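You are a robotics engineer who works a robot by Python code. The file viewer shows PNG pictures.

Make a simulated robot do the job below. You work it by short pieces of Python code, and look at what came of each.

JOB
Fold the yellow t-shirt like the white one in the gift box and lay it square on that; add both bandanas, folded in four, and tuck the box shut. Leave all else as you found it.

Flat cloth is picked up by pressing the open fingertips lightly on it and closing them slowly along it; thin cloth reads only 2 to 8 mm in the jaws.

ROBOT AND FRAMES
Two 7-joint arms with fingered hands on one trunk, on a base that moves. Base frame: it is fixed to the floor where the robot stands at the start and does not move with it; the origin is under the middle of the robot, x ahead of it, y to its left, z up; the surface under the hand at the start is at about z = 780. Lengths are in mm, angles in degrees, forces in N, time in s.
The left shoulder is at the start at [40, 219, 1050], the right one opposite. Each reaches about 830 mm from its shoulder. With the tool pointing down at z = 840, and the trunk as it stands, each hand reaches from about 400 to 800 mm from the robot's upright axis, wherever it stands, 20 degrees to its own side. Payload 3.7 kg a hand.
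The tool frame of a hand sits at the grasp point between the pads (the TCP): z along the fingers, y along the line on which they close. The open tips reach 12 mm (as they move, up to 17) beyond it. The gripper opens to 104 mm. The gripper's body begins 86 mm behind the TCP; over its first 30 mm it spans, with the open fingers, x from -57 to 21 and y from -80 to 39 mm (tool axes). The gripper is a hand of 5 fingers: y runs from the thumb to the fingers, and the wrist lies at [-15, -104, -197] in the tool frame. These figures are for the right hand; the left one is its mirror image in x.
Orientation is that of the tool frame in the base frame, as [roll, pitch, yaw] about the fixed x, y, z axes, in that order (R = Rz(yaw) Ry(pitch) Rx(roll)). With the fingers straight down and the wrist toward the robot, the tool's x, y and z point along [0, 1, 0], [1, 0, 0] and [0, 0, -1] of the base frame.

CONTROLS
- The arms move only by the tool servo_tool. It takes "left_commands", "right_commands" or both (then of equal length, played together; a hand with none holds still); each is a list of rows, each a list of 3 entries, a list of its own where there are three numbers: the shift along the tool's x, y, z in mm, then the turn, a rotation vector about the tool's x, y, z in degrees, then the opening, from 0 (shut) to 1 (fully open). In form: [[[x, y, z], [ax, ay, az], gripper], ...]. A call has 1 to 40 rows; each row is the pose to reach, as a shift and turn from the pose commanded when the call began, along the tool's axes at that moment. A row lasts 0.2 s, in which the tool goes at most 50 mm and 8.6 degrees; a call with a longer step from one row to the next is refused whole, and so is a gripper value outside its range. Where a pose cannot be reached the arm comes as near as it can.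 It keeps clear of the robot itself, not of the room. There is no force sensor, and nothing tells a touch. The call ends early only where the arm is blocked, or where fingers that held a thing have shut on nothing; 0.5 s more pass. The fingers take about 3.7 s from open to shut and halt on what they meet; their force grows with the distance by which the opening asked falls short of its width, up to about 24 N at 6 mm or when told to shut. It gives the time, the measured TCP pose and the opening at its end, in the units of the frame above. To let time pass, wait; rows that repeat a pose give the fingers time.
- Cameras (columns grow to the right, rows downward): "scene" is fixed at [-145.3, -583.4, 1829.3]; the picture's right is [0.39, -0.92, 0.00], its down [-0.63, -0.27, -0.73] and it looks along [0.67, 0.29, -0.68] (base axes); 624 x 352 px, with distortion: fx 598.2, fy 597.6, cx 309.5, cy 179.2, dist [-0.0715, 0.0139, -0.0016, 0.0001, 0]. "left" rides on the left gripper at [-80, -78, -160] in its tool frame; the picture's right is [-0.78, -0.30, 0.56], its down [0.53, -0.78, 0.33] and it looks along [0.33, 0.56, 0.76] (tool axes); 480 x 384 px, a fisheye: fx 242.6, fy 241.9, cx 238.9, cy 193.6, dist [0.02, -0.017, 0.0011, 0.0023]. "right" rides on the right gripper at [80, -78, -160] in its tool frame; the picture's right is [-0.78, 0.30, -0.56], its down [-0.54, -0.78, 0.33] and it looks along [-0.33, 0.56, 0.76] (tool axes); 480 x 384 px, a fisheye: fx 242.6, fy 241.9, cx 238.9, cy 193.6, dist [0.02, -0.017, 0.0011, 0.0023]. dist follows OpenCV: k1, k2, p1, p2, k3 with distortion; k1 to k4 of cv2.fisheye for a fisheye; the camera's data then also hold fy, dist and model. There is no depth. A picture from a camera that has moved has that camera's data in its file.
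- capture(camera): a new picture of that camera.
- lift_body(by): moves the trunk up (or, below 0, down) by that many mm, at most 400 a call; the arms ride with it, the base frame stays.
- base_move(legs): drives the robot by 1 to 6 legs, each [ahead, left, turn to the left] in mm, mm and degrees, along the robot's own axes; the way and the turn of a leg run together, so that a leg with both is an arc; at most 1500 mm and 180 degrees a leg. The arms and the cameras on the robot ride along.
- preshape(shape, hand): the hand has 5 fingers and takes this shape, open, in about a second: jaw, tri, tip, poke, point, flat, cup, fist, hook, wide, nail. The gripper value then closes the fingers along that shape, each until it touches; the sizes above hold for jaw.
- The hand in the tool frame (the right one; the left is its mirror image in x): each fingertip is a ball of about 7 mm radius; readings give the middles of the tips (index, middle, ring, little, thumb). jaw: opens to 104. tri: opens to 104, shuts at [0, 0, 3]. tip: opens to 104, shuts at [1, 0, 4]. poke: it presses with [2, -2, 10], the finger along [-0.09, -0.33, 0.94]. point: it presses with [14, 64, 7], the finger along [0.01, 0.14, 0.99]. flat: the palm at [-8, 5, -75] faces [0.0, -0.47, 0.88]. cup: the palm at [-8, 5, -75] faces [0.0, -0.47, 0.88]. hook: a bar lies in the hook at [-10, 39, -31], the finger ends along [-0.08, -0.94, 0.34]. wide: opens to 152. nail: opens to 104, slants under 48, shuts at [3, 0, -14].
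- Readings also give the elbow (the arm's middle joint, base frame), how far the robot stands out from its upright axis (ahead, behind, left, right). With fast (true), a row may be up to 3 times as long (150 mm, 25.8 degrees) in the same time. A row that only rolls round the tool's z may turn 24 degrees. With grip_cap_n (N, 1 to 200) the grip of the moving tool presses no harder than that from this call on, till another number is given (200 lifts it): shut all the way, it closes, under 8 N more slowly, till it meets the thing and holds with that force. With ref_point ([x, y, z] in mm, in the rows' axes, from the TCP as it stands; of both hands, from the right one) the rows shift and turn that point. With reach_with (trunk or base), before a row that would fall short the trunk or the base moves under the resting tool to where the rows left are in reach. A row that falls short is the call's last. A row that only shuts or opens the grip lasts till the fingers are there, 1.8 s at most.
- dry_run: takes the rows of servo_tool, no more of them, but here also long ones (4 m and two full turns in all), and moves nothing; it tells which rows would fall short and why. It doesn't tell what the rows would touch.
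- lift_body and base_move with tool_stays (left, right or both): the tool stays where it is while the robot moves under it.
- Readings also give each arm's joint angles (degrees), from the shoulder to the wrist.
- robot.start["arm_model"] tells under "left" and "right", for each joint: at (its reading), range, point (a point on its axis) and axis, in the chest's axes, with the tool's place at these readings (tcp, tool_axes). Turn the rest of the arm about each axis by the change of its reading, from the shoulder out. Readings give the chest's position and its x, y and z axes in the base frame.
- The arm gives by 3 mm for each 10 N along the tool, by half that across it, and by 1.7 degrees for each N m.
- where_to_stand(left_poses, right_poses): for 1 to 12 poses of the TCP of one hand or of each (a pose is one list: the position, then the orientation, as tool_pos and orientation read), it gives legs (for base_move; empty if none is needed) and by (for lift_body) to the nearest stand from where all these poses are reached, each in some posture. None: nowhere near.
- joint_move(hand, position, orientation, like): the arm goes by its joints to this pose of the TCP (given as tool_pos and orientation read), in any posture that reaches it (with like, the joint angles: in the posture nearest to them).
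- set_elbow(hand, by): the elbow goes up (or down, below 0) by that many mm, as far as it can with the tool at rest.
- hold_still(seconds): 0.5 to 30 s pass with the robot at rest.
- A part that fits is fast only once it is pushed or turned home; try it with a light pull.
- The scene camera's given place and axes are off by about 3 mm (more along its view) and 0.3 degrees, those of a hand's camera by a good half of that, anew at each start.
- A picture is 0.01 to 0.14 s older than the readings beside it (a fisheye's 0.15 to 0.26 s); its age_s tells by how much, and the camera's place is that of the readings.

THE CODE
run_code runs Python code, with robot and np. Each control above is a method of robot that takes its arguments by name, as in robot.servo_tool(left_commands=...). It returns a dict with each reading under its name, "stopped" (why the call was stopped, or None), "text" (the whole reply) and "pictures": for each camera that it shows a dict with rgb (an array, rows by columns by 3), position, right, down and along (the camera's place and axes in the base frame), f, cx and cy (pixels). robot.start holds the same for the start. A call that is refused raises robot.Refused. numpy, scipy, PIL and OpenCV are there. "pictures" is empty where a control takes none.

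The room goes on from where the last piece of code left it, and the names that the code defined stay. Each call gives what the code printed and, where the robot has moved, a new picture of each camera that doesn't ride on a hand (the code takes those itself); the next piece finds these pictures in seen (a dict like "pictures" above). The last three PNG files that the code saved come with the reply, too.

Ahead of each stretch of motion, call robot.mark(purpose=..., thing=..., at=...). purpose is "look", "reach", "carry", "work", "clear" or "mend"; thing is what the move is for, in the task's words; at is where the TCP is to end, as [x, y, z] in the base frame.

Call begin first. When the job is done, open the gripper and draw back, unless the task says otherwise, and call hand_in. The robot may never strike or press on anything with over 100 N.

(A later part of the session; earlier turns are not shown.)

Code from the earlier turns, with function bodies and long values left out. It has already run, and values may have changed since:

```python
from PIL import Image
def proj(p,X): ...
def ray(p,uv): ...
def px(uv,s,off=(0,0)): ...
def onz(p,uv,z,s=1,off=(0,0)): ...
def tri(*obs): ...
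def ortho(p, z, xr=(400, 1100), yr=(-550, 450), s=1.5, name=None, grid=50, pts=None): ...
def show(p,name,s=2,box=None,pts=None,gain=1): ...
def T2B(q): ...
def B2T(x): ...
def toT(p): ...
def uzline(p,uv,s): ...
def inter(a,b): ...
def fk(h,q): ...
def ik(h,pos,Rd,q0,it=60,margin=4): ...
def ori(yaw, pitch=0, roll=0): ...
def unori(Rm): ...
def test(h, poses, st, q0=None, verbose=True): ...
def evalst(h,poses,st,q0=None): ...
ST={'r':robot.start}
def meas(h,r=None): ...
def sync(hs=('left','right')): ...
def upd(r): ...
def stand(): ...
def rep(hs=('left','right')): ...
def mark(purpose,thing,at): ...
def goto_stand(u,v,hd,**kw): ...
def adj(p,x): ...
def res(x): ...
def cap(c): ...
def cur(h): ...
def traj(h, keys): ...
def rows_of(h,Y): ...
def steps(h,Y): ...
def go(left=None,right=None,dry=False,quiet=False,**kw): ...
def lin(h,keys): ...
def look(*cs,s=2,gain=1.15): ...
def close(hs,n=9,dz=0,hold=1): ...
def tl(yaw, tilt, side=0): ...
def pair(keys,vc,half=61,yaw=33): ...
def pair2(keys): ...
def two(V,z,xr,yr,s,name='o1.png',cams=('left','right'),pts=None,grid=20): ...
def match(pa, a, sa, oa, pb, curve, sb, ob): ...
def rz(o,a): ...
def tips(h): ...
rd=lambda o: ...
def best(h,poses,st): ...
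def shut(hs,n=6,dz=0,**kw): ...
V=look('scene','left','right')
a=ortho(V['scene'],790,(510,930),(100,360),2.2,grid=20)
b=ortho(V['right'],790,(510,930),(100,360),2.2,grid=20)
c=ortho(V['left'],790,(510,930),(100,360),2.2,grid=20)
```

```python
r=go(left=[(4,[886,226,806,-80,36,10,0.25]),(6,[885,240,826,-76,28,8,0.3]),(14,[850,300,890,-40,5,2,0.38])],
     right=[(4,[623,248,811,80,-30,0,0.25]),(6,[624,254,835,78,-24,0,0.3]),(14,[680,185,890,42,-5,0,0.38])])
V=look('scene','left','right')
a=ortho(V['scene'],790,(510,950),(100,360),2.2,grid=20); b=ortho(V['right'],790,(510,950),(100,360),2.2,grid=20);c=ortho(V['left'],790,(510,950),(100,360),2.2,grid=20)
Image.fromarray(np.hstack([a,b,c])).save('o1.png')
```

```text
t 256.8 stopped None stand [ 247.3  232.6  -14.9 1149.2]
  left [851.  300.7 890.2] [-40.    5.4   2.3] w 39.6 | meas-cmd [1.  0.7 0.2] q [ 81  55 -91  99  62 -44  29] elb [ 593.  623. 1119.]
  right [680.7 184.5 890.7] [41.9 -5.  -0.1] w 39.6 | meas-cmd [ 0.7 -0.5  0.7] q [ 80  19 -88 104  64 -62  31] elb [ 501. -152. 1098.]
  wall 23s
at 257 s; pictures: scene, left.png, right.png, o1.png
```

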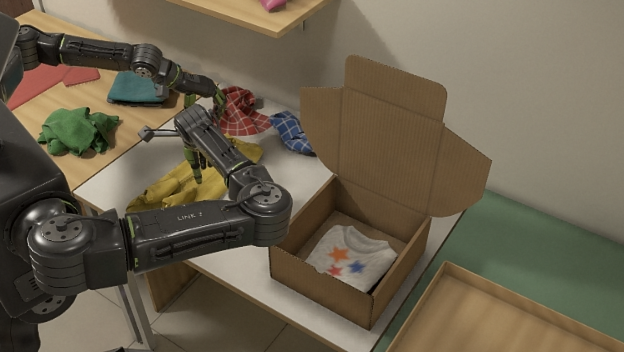

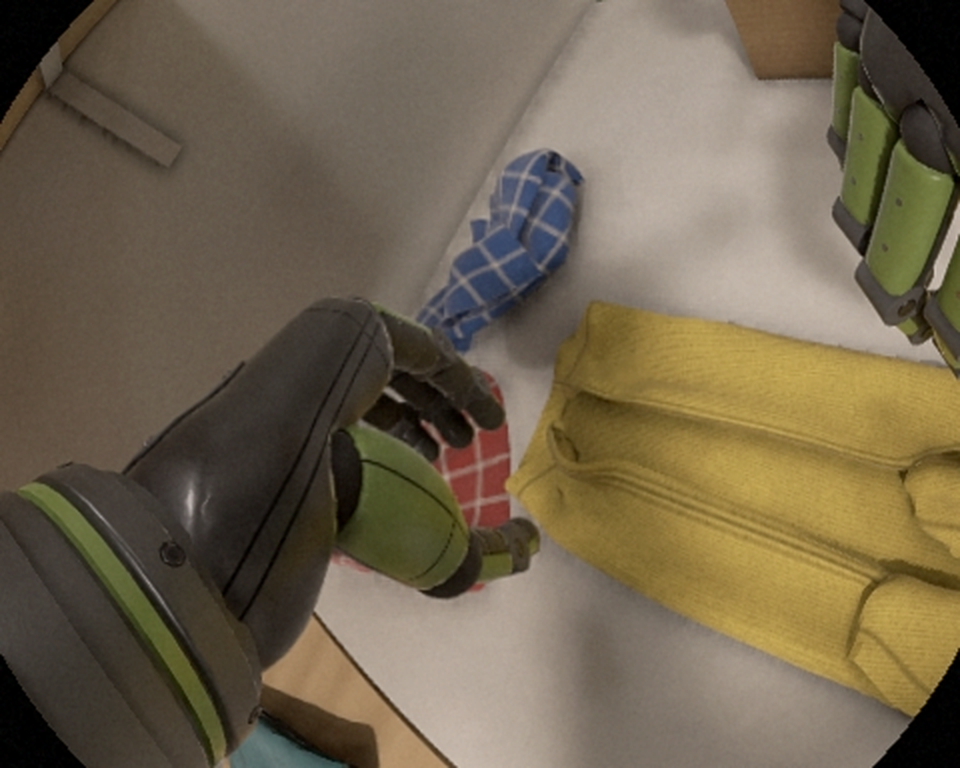

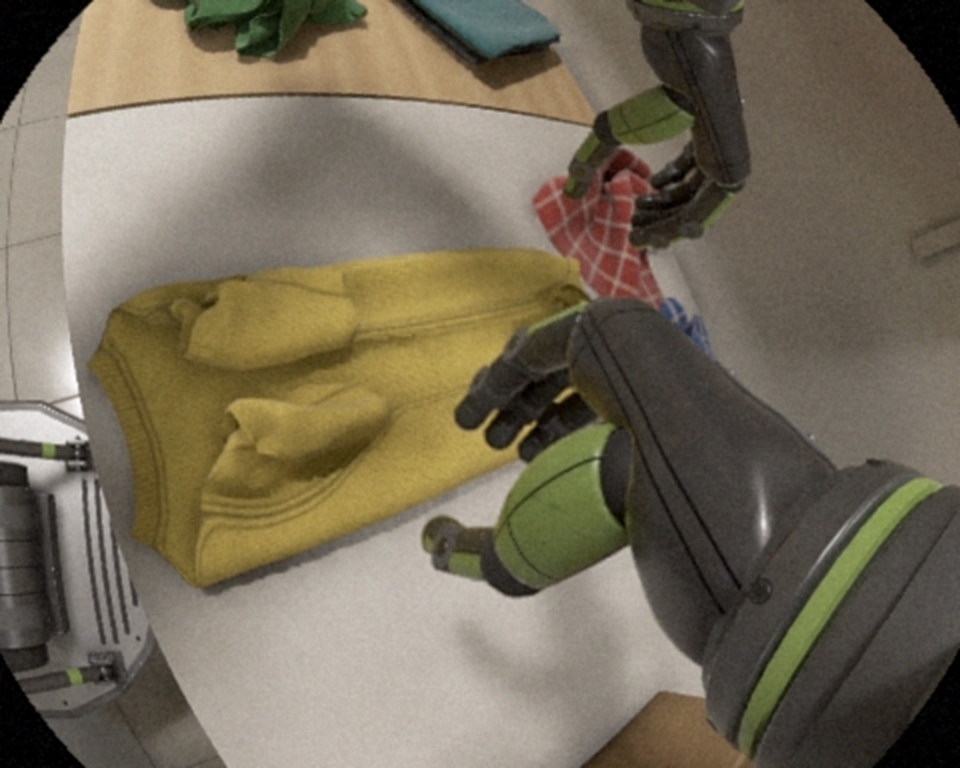

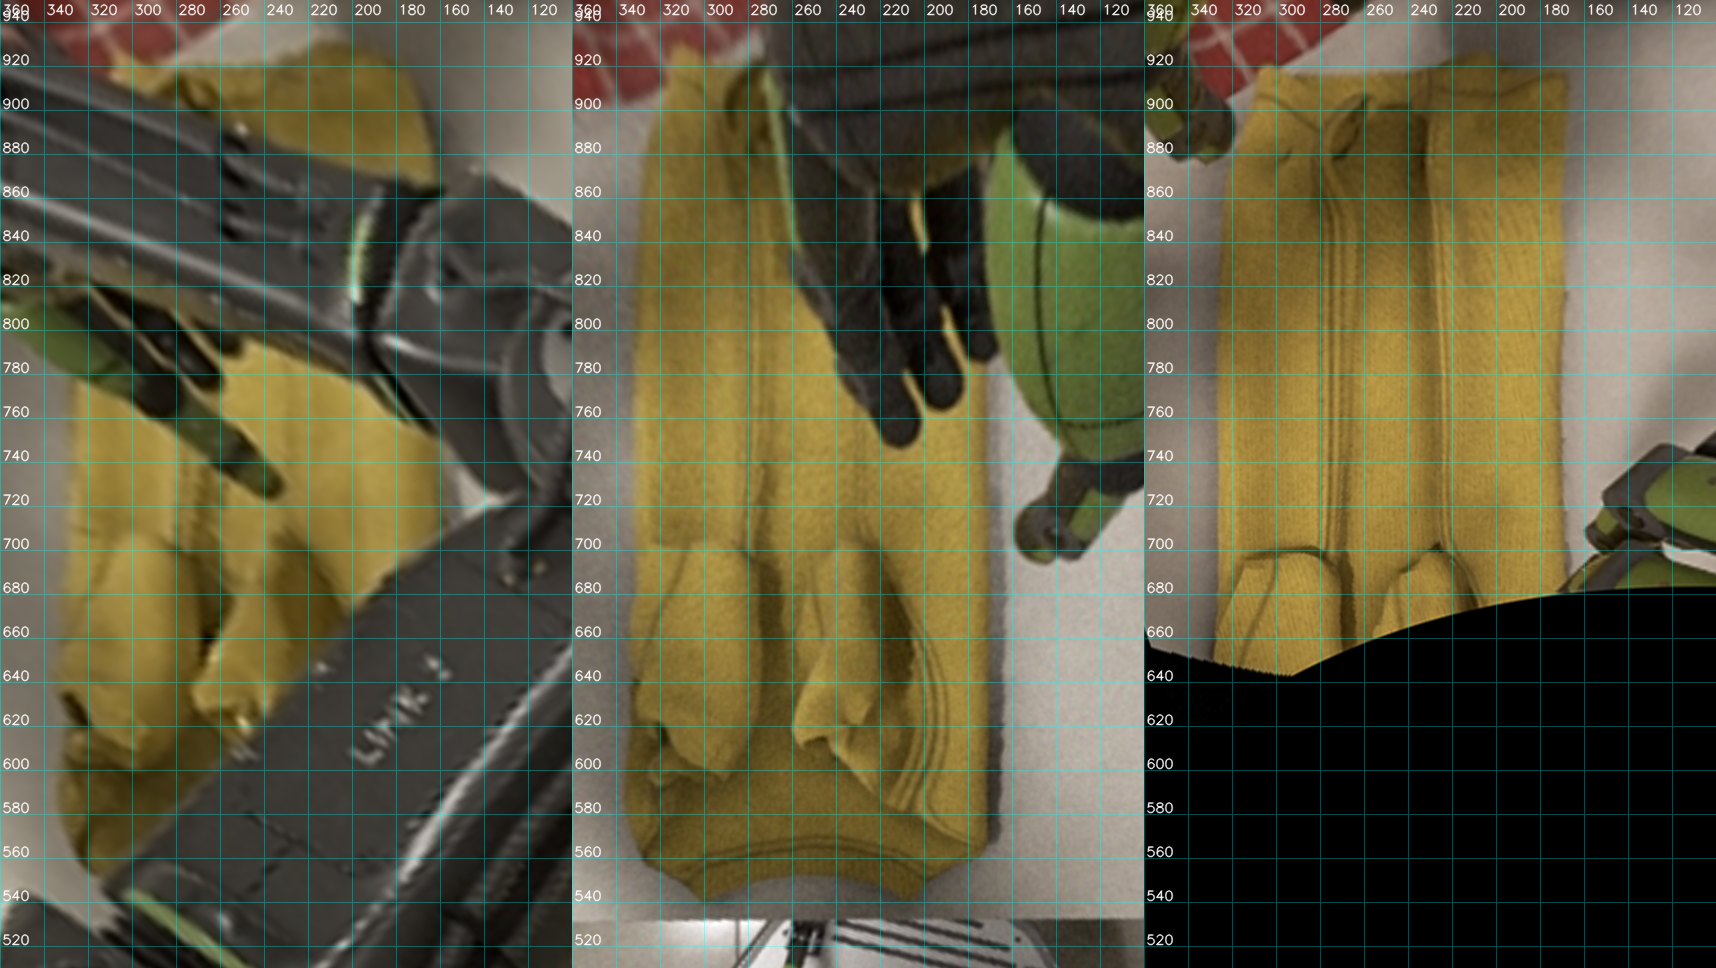

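```python
vc=247
def PP(u,z,tilt,half=60,yw=32,v=None):
    v=vc if v is None else v
    return [u,v+half,z]+rd(tl(-yw,tilt)),[u,v-half,z]+rd(tl(yw,tilt))
seq=[PP(876,790,0),PP(850,860,5),PP(745,915,15),PP(650,870,28),PP(612,820,35),PP(572,800,10),PP(572,800,0),PP(640,1000,10),PP(680,1110,20)]
for s_ in [(247,233,-15,1150),(247,233,-15,1200),(240,245,0,1150),(225,245,-5,1150)]:
    print(s_,[evalst('left',[p[0]],s_,np.array(ST['r']['left_joint angles']))[:2] for p in seq])
    print('   ',[evalst('right',[p[1]],s_,np.array(ST['r']['right_joint angles']))[:2] for p in seq])
```

```text
(247, 233, -15, 1150) [(np.float64(0.0), 54), (np.float64(0.0), 45), (np.float64(0.0), 13), (np.float64(62.7), 10), (np.float64(36.9), 12), (np.float64(48.4), 7), (np.float64(49.9), 4), (np.float64(68.9), 7), (np.float64(25.3), 9)]
    [(np.float64(0.1), 13), (np.float64(0.3), 27), (np.float64(0.0), 40), (np.float64(0.0), 18), (np.float64(0.0), 18), (np.float64(0.1), 16), (np.float64(0.0), 20), (np.float64(0.0), 19), (np.float64(0.0), 25)]
(247, 233, -15, 1200) [(np.float64(0.0), 52), (np.float64(0.0), 49), (np.float64(0.0), 16), (np.float64(0.0), 4), (np.float64(0.0), 12), (np.float64(0.0), 6), (np.float64(0.0), 7), (np.float64(68.7), 4), (np.float64(24.8), 5)]
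    [(np.float64(6.5), 10), (np.float64(0.0), 25), (np.float64(0.0), 42), (np.float64(0.1), 24), (np.float64(0.1), 27), (np.float64(0.0), 23), (np.float64(0.0), 26), (np.float64(0.0), 19), (np.float64(0.1), 22)]
(240, 245, 0, 1150) [(np.float64(0.0), 42), (np.float64(0.0), 51), (np.float64(0.0), 27), (np.float64(0.2), 8), (np.float64(0.1), 11), (np.float64(0.0), 7), (np.float64(0.2), 10), (np.float64(0.0), 8), (np.float64(0.3), 15)]
    [(np.float64(0.0), 42), (np.float64(0.0), 50), (np.float64(0.1), 27), (np.float64(0.0), 8), (np.float64(0.0), 11), (np.float64(0.0), 7), (np.float64(0.0), 10), (np.float64(0.2), 8), (np.float64(0.0), 14)]
(225, 245, -5, 1150) [(np.float64(0.1), 48), (np.float64(0.0), 55), (np.float64(0.0), 26), (np.float64(0.0), 7), (np.float64(0.0), 10), (np.float64(0.0), 6), (np.float64(0.0), 9), (np.float64(0.1), 7), (np.float64(0.0), 14)]
    [(np.float64(0.1), 30), (np.float64(0.0), 41), (np.float64(0.0), 35), (np.float64(0.1), 14), (np.float64(0.1), 15), (np.float64(0.0), 13), (np.float64(0.1), 16), (np.float64(0.0), 15), (np.float64(0.0), 21)]
at 257 s; pictures: none, as the robot has not moved
```

```python
mark('reach','yellow t-shirt',[876,307,790])
r=goto_stand(228,247,-1,tool_stays='both'); rep()
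r=go(left=[(7,[872,306,842,-32,0,0,0.38])],right=[(7,[872,187,842,32,0,0,0.38])])
V=look('left','right')
two(V,792,(780,960),(140,360),3.5)
```

```text
t 259.4 stopped None stand [ 2.2700e+02  2.4480e+02 -9.0000e-01  1.1506e+03]
  left [849.8 300.3 889.6] [-40.    5.1   2. ] w 39.6 | meas-cmd [0. 0. 0.] q [ 82  29 -90  78  72 -43  15] elb [ 557.  595. 1111.]
  right [679.5 184.  890.2] [42.3 -5.1  0.2] w 39.6 | meas-cmd [0. 0. 0.] q [ 80  38 -88 112  63 -62  36] elb [ 520. -160. 1104.]
t 261.8 stopped None stand [ 2.2710e+02  2.4480e+02 -9.0000e-01  1.1501e+03]
  left [872.5 306.2 842.5] [-32.1   0.1  -0.2] w 39.6 | meas-cmd [0.5 0.2 0.5] q [ 79  22 -91  65  72 -45  17] elb [ 567.  562. 1091.]
  right [872.5 186.8 841.9] [32.   0.  -0.1] w 39.9 | meas-cmd [ 0.5 -0.2 -0.1] q [ 76  19 -85  63  69 -48  14] elb [ 561.  -64. 1076.]
  wall 2s
at 262 s; pictures: scene, left.png, right.png, o1.png
```

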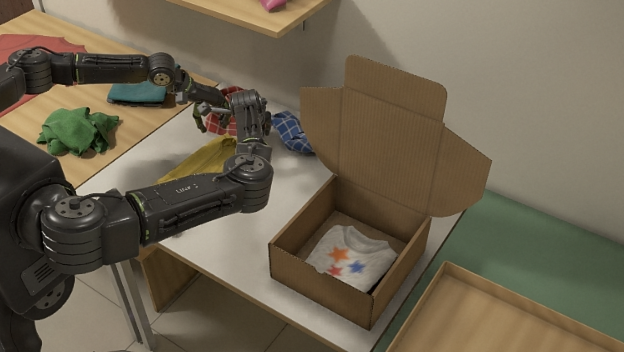

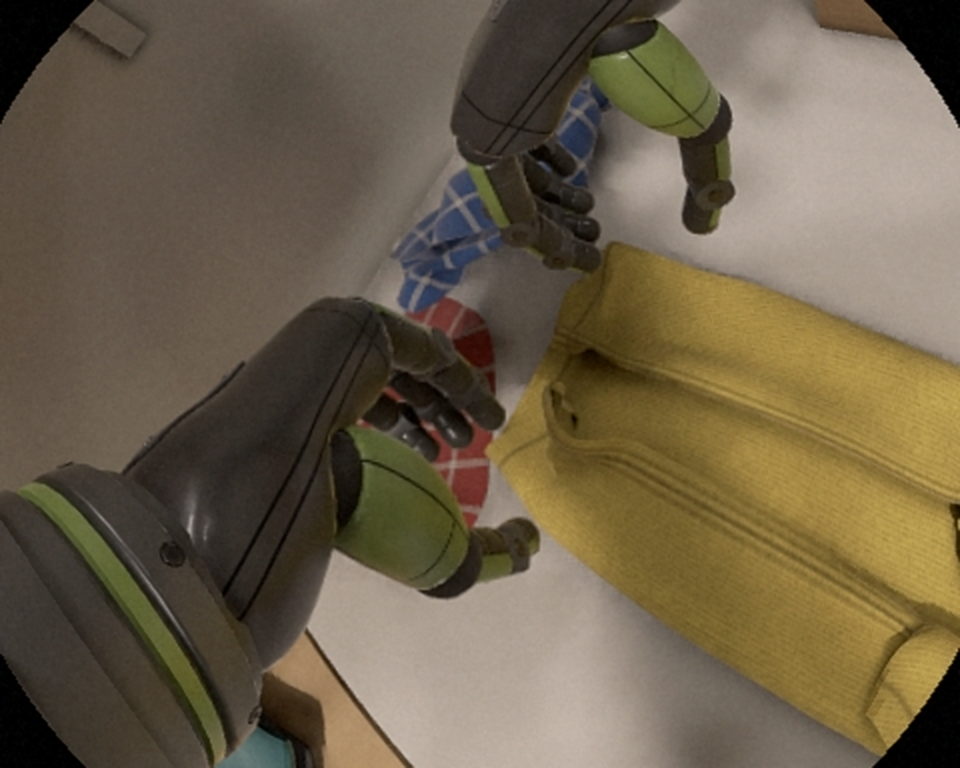

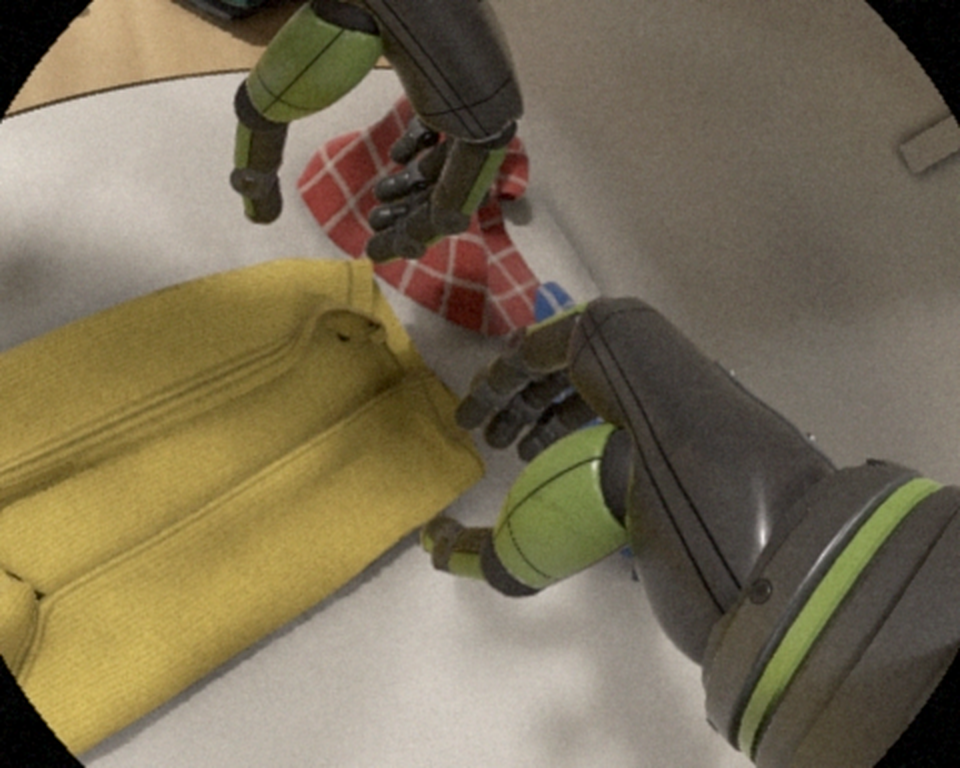

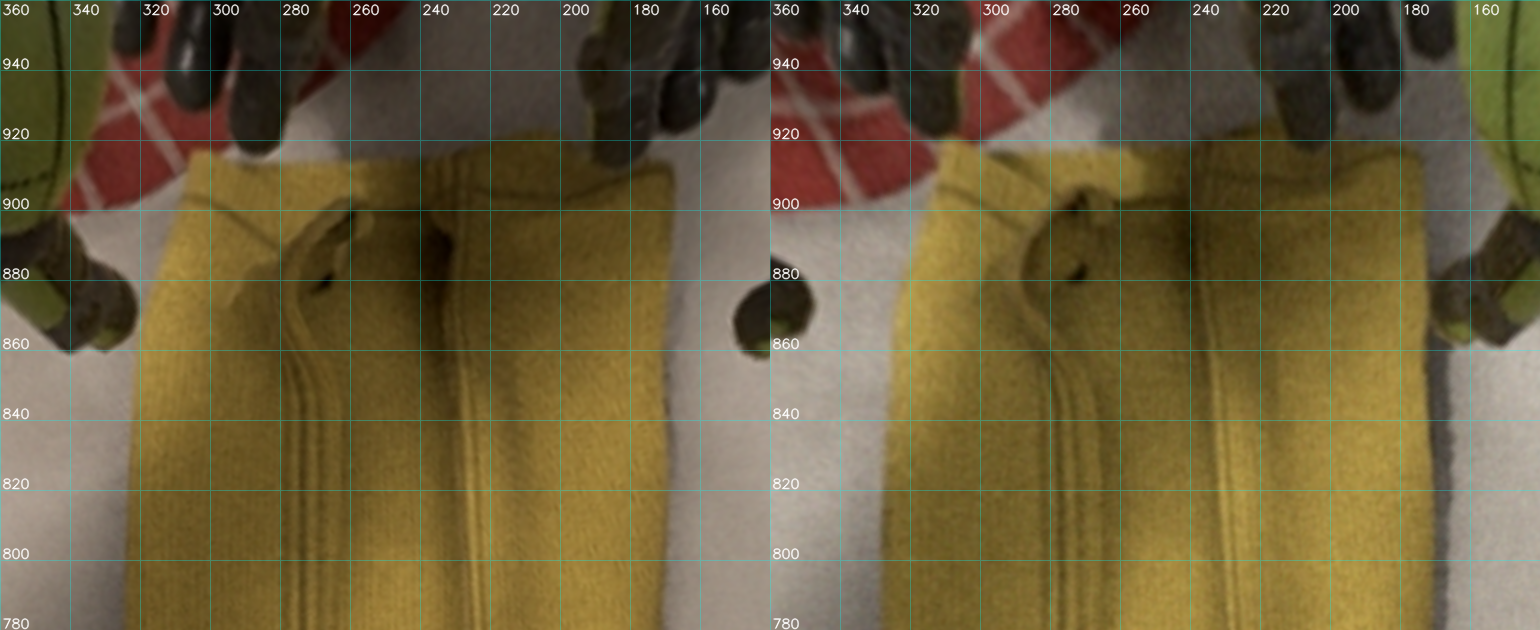

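```python
r=go(left=[(3,[881,300,797,-31,0,0,0.36]),(4,[881,300,787.5,-31,0,0,0.36])],right=[(3,[884,191,799,31,0,0,0.36]),(4,[884,191,790,31,0,0,0.36])])
r=go(left=lin('left',[(8,[868,299,787.5,-31,0,0,0]),(9,[868,299,787.5,-31,0,0,0])]),right=lin('right',[(8,[871,192,790,31,0,0,0]),(9,[871,192,790,31,0,0,0])]),grip_cap_n=14)
print(r['left_fingertips'],r['right_fingertips'])
V=look('left','right')
```

```text
t 263.1 stopped None stand [ 2.2710e+02  2.4480e+02 -9.0000e-01  1.1504e+03]
  left [881.4 301.4 790.5] [-31.    0.2   0.2] w 38.3 | meas-cmd [0.4 1.4 3. ] q [ 73  18 -91  56  71 -40  14] elb [ 567.  535. 1062.]
  right [884.8 191.4 794. ] [30.9  0.4 -0.1] w 40.3 | meas-cmd [0.8 0.4 4. ] q [ 71  14 -84  52  68 -42  10] elb [ 561.  -37. 1051.]
  wall 10s
t 265.4 stopped None stand [ 2.2710e+02  2.4480e+02 -9.0000e-01  1.1513e+03]
  left [869.2 298.8 790.5] [-31.1   0.4   0.2] w 11.6 | meas-cmd [ 1.2 -0.2  3. ] q [ 74  20 -93  61  68 -39  20] elb [ 565.  546. 1066.]
  right [872.7 193.3 794.4] [31.   0.4  0. ] w 9.2 | meas-cmd [1.7 1.3 4.4] q [ 71  16 -85  57  65 -43  15] elb [ 558.  -48. 1051.]
  wall 39s
[[-5.4, 10.9, 3.7], [11.1, 12.7, 3.1], [27.4, 9.4, 0.5], [43.2, 12.1, -12.1], [-1.9, -3.7, 0.3]] [[5.3, 11.7, 4.2], [-10.9, 10.5, 2.8], [-27.5, 7.0, 1.3], [-42.9, 9.0, -12.1], [2.0, -3.5, -0.2]]
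at 265 s; pictures: scene, left.png, right.png
```

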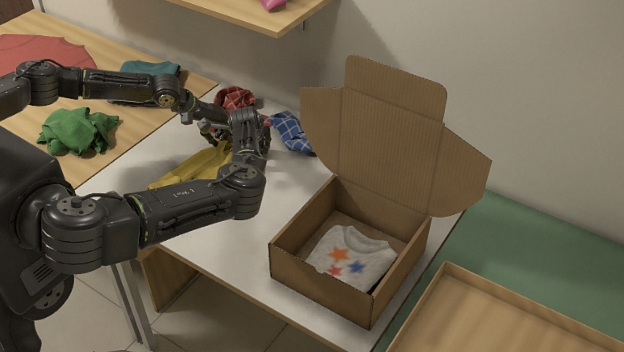

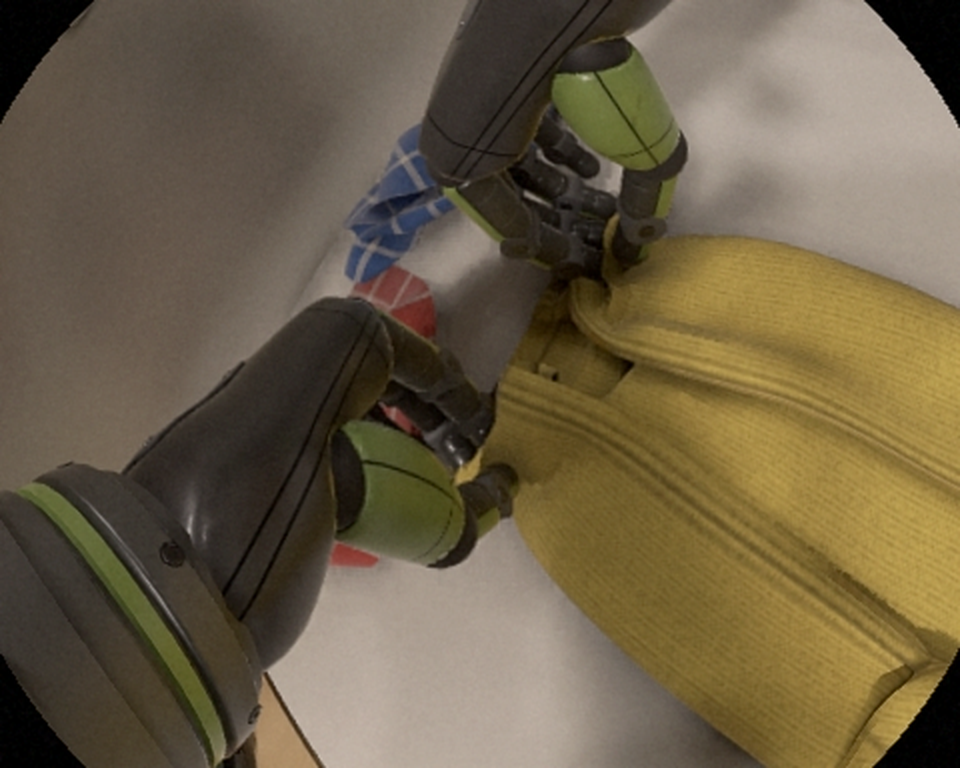

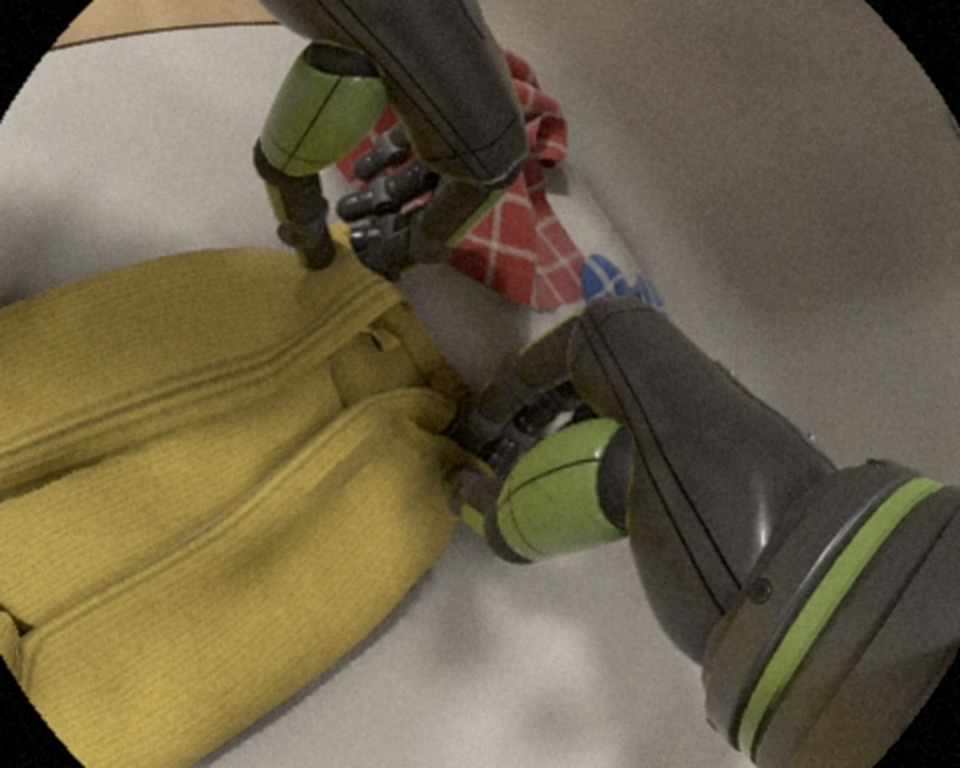

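```python
def two_keys(keys,vc):
    KL=[];KR=[]
    for n,u,z,tilt,g,hf,yw in keys:
        KL.append((n,[u-1,vc+hf,z-1]+tl(-yw,tilt)+[g]));KR.append((n,[u+1,vc-hf,z+1]+tl(yw,tilt)+[g]))
    return dict(left=KL,right=KR)
mark('work','yellow t-shirt',[615,302,828])
r=go(**two_keys([(2,860,830,2,0,55,31),(5,818,892,8,0,56,31),(8,745,922,16,0,56,31)],247))
V=look('scene','left','right')
```

```text
t 267.5 stopped None stand [ 2.2710e+02  2.4480e+02 -9.0000e-01  1.1503e+03]
  left [744.3 303.5 921.4] [-32.   13.9   8.3] w 5.6 | meas-cmd [0.3 0.5 0.4] q [ 80  41 -90 117  34 -60  57] elb [ 523.  651. 1107.]
  right [746.  190.7 923.2] [32.  13.7 -8.5] w 7.3 | meas-cmd [ 0.  -0.3  0.2] q [ 77  37 -86 114  34 -62  53] elb [ 521. -155. 1092.]
  wall 27s
at 268 s; pictures: scene, scene_z.png, left.png, right.png
```

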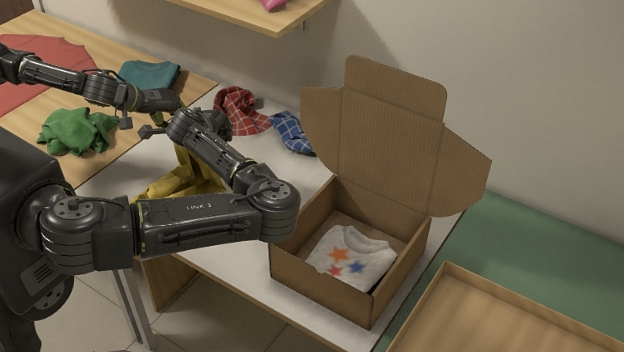

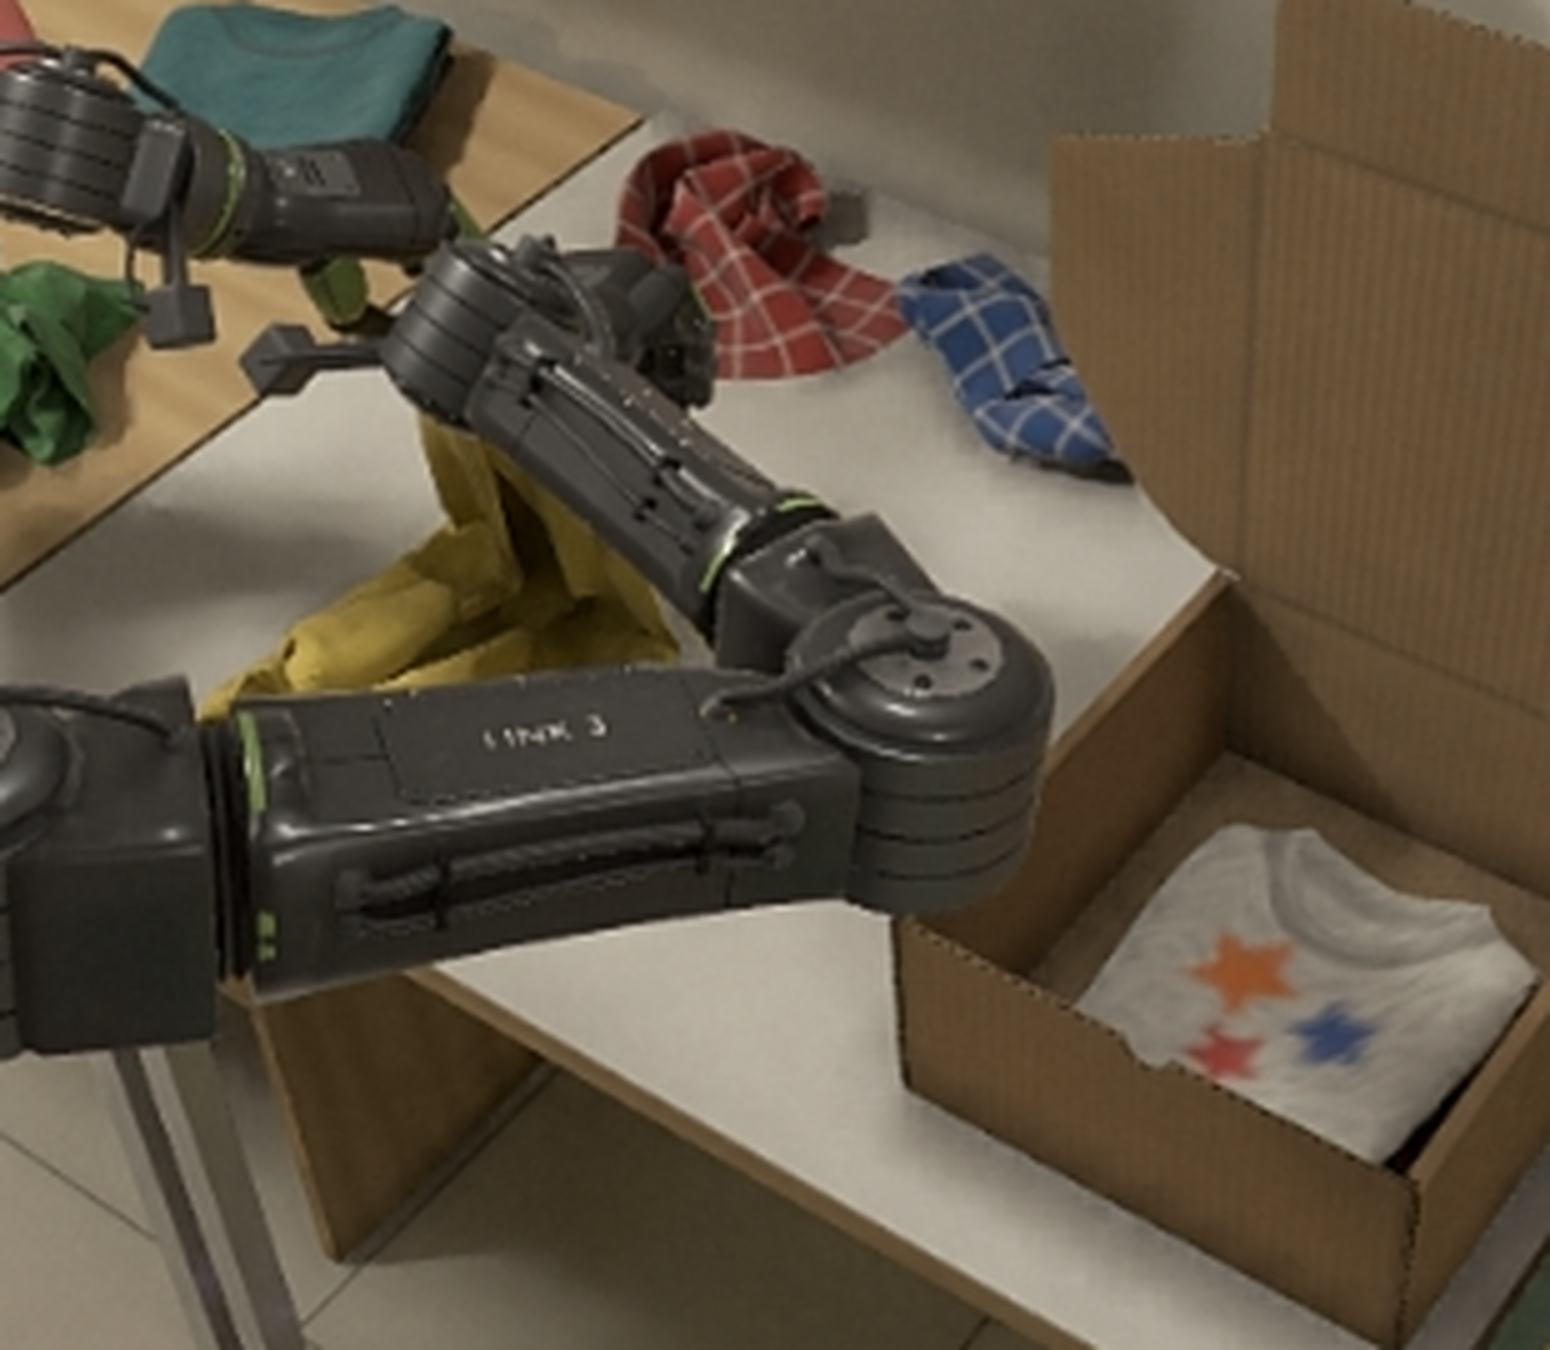

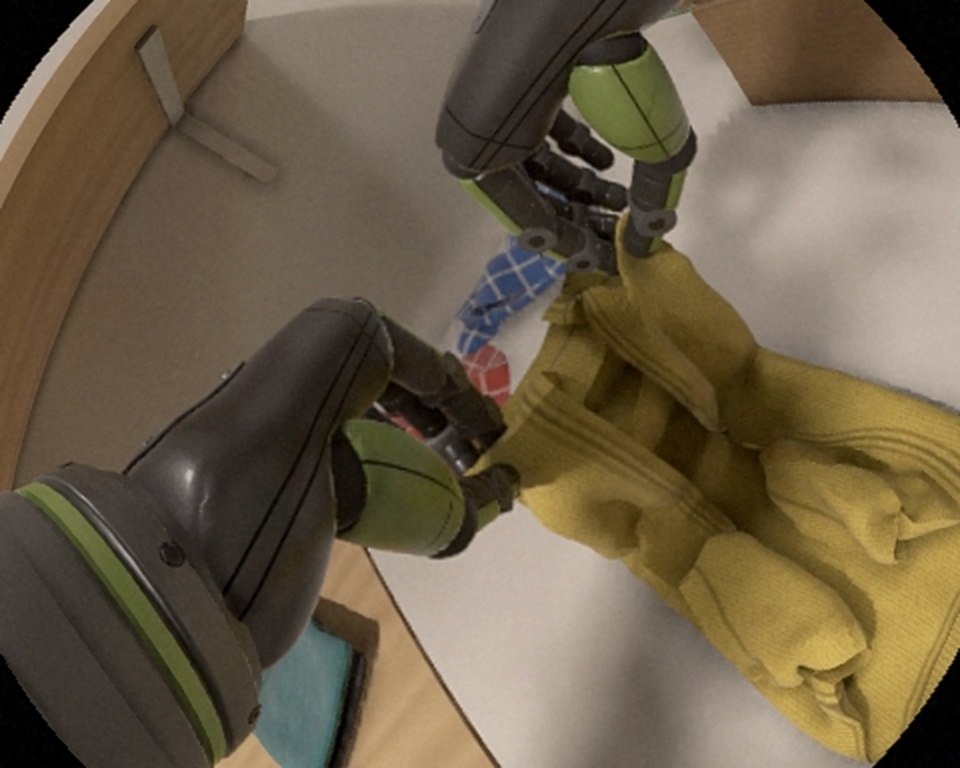

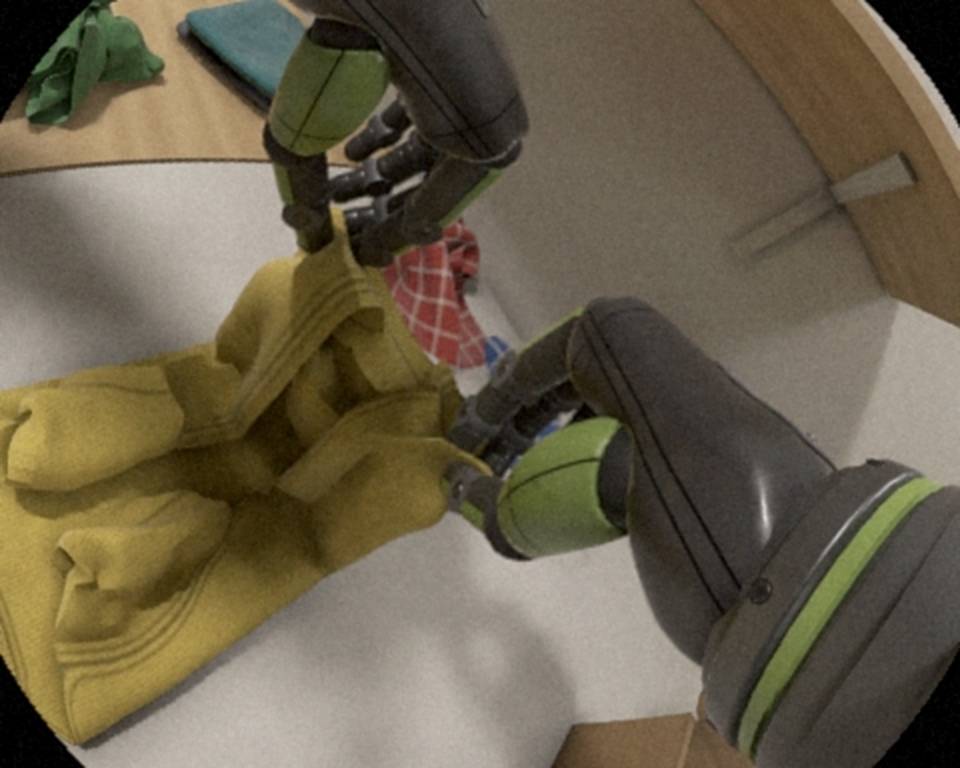

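```python
r=go(**two_keys([(2,690,908,22,0,56,31),(4,640,875,28,0,56,31),(6,606,838,33,0,56,31)],248))
V=look('scene','left','right')
a=ortho(V['scene'],800,(490,800),(130,370),2.4,grid=20); b=ortho(V['right'],790,(490,800),(130,370),2.4,grid=20);c=ortho(V['left'],790,(490,800),(130,370),2.4,grid=20)
Image.fromarray(np.hstack([a,b,c])).save('o1.png')
```

```text
t 269.9 stopped None stand [ 2.2710e+02  2.4480e+02 -9.0000e-01  1.1512e+03]
  left [604.7 305.4 837.2] [-35.4  27.5  18.2] w 2.6 | meas-cmd [-0.3  1.4  0.2] q [  55   42 -107  136  -24  -81   75] elb [ 475.  658. 1006.]
  right [606.9 192.4 839.4] [ 35.5  27.8 -18.7] w 6.9 | meas-cmd [-0.1  0.4  0.4] q [  52   39 -102  135  -24  -80   71] elb [ 464. -163.  990.]
  wall 22s
at 271 s; pictures: scene, left.png, right.png, o1.png
```

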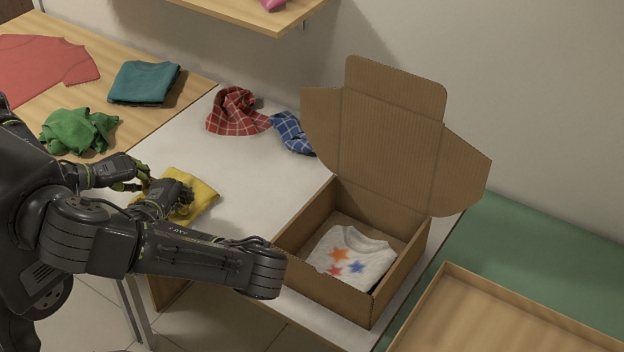

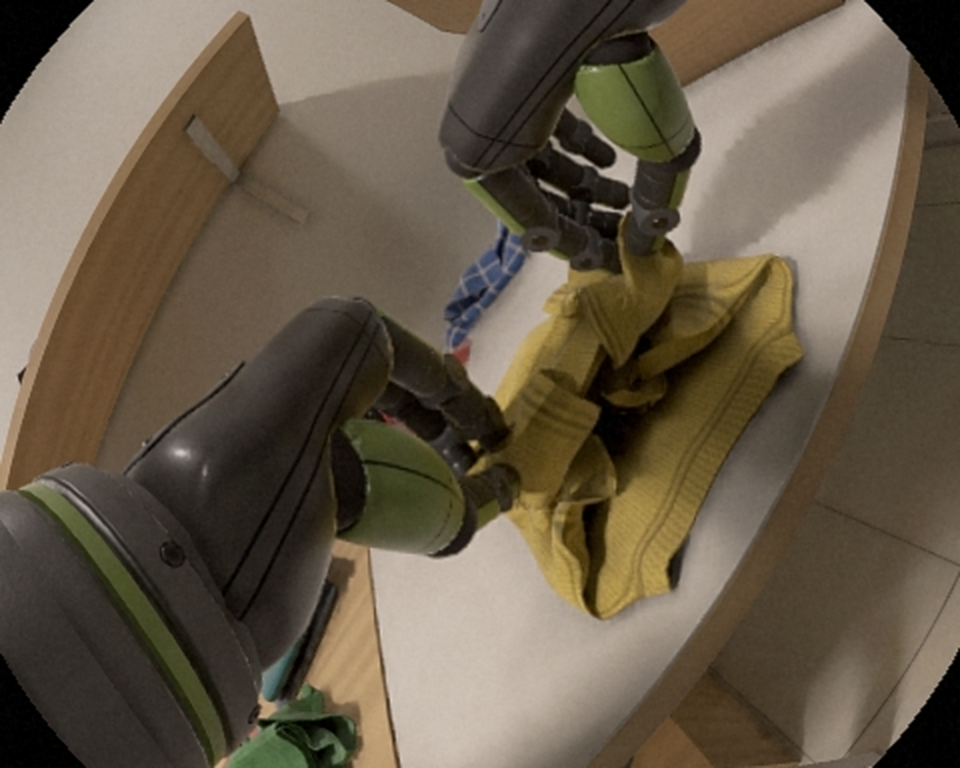

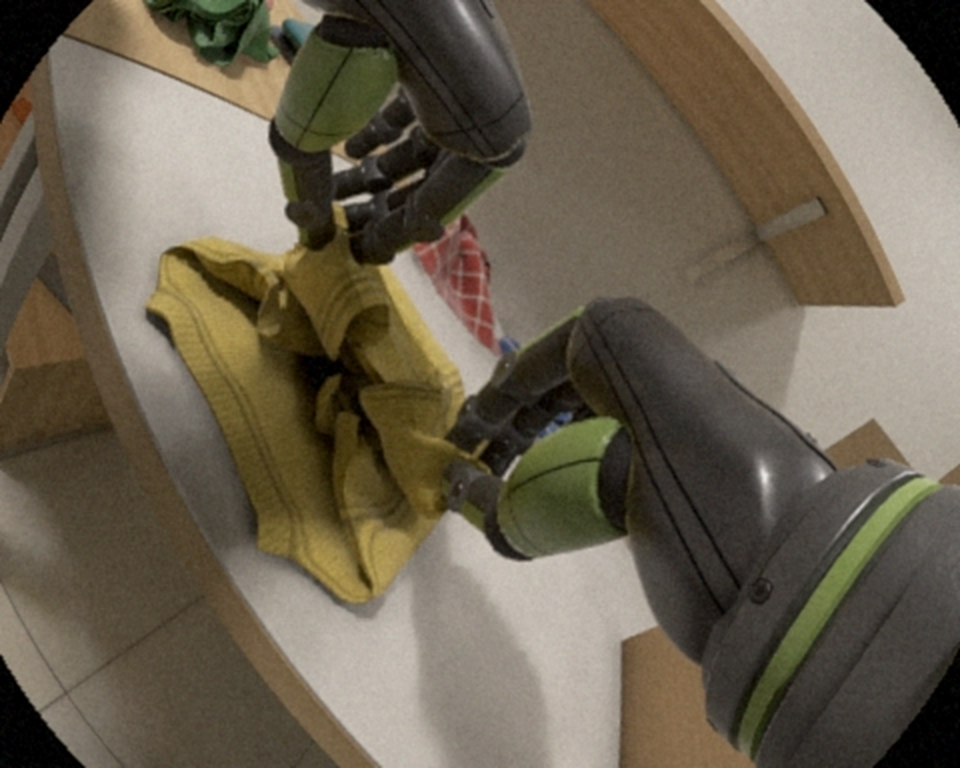

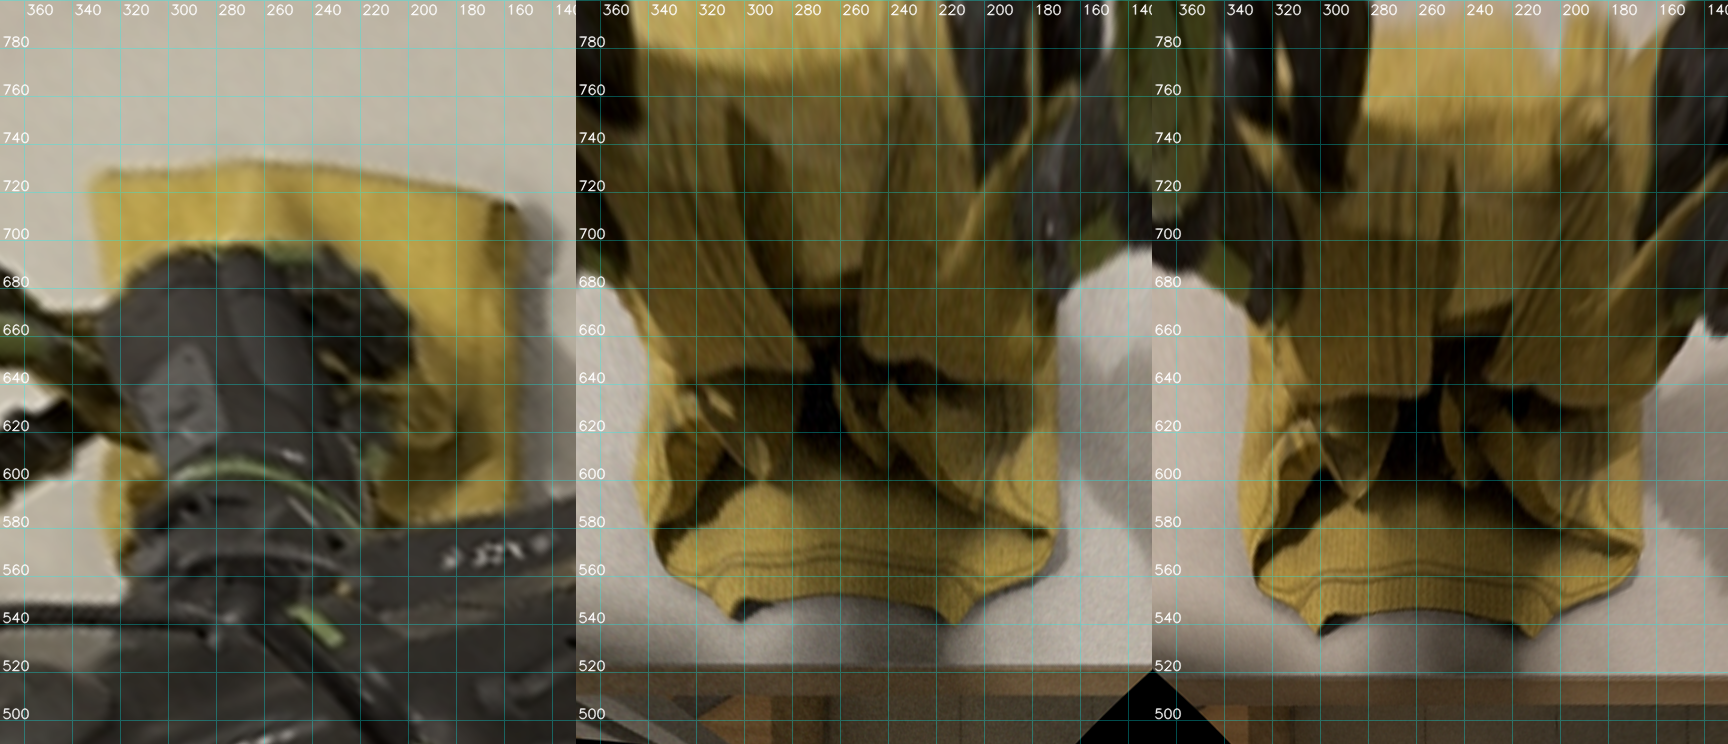

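```python
r=go(**two_keys([(3,580,812,36,0,56,31),(7,576,815,34,0.28,57,31),(9,560,832,28,0.34,58,31),(12,566,852,14,0.42,60,31)],250))
V=look('scene','left','right')
a=ortho(V['scene'],800,(490,800),(130,370),2.4,grid=20); b=ortho(V['right'],798,(490,800),(130,370),2.4,grid=20);c=ortho(V['left'],798,(490,800),(130,370),2.4,grid=20)
Image.fromarray(np.hstack([a,b,c])).save('o1.png')
```

```text
t 277.1 stopped None stand [ 2.2710e+02  2.4480e+02 -9.0000e-01  1.1504e+03]
  left [561.1 309.3 839.7] [-33.   19.5  12.1] w 41.9 | meas-cmd [ -3.9  -0.7 -11.3] q [  55   43 -104  144  -14  -85   73] elb [ 471.  662. 1006.]
  right [564.9 190.7 849.1] [32.2 14.5 -9.2] w 40.3 | meas-cmd [-2.1  0.7 -3.9] q [ 55  40 -95 143   0 -84  68] elb [ 471. -166. 1001.]
  wall 99s
at 277 s; pictures: scene, left.png, right.png, o1.png
```

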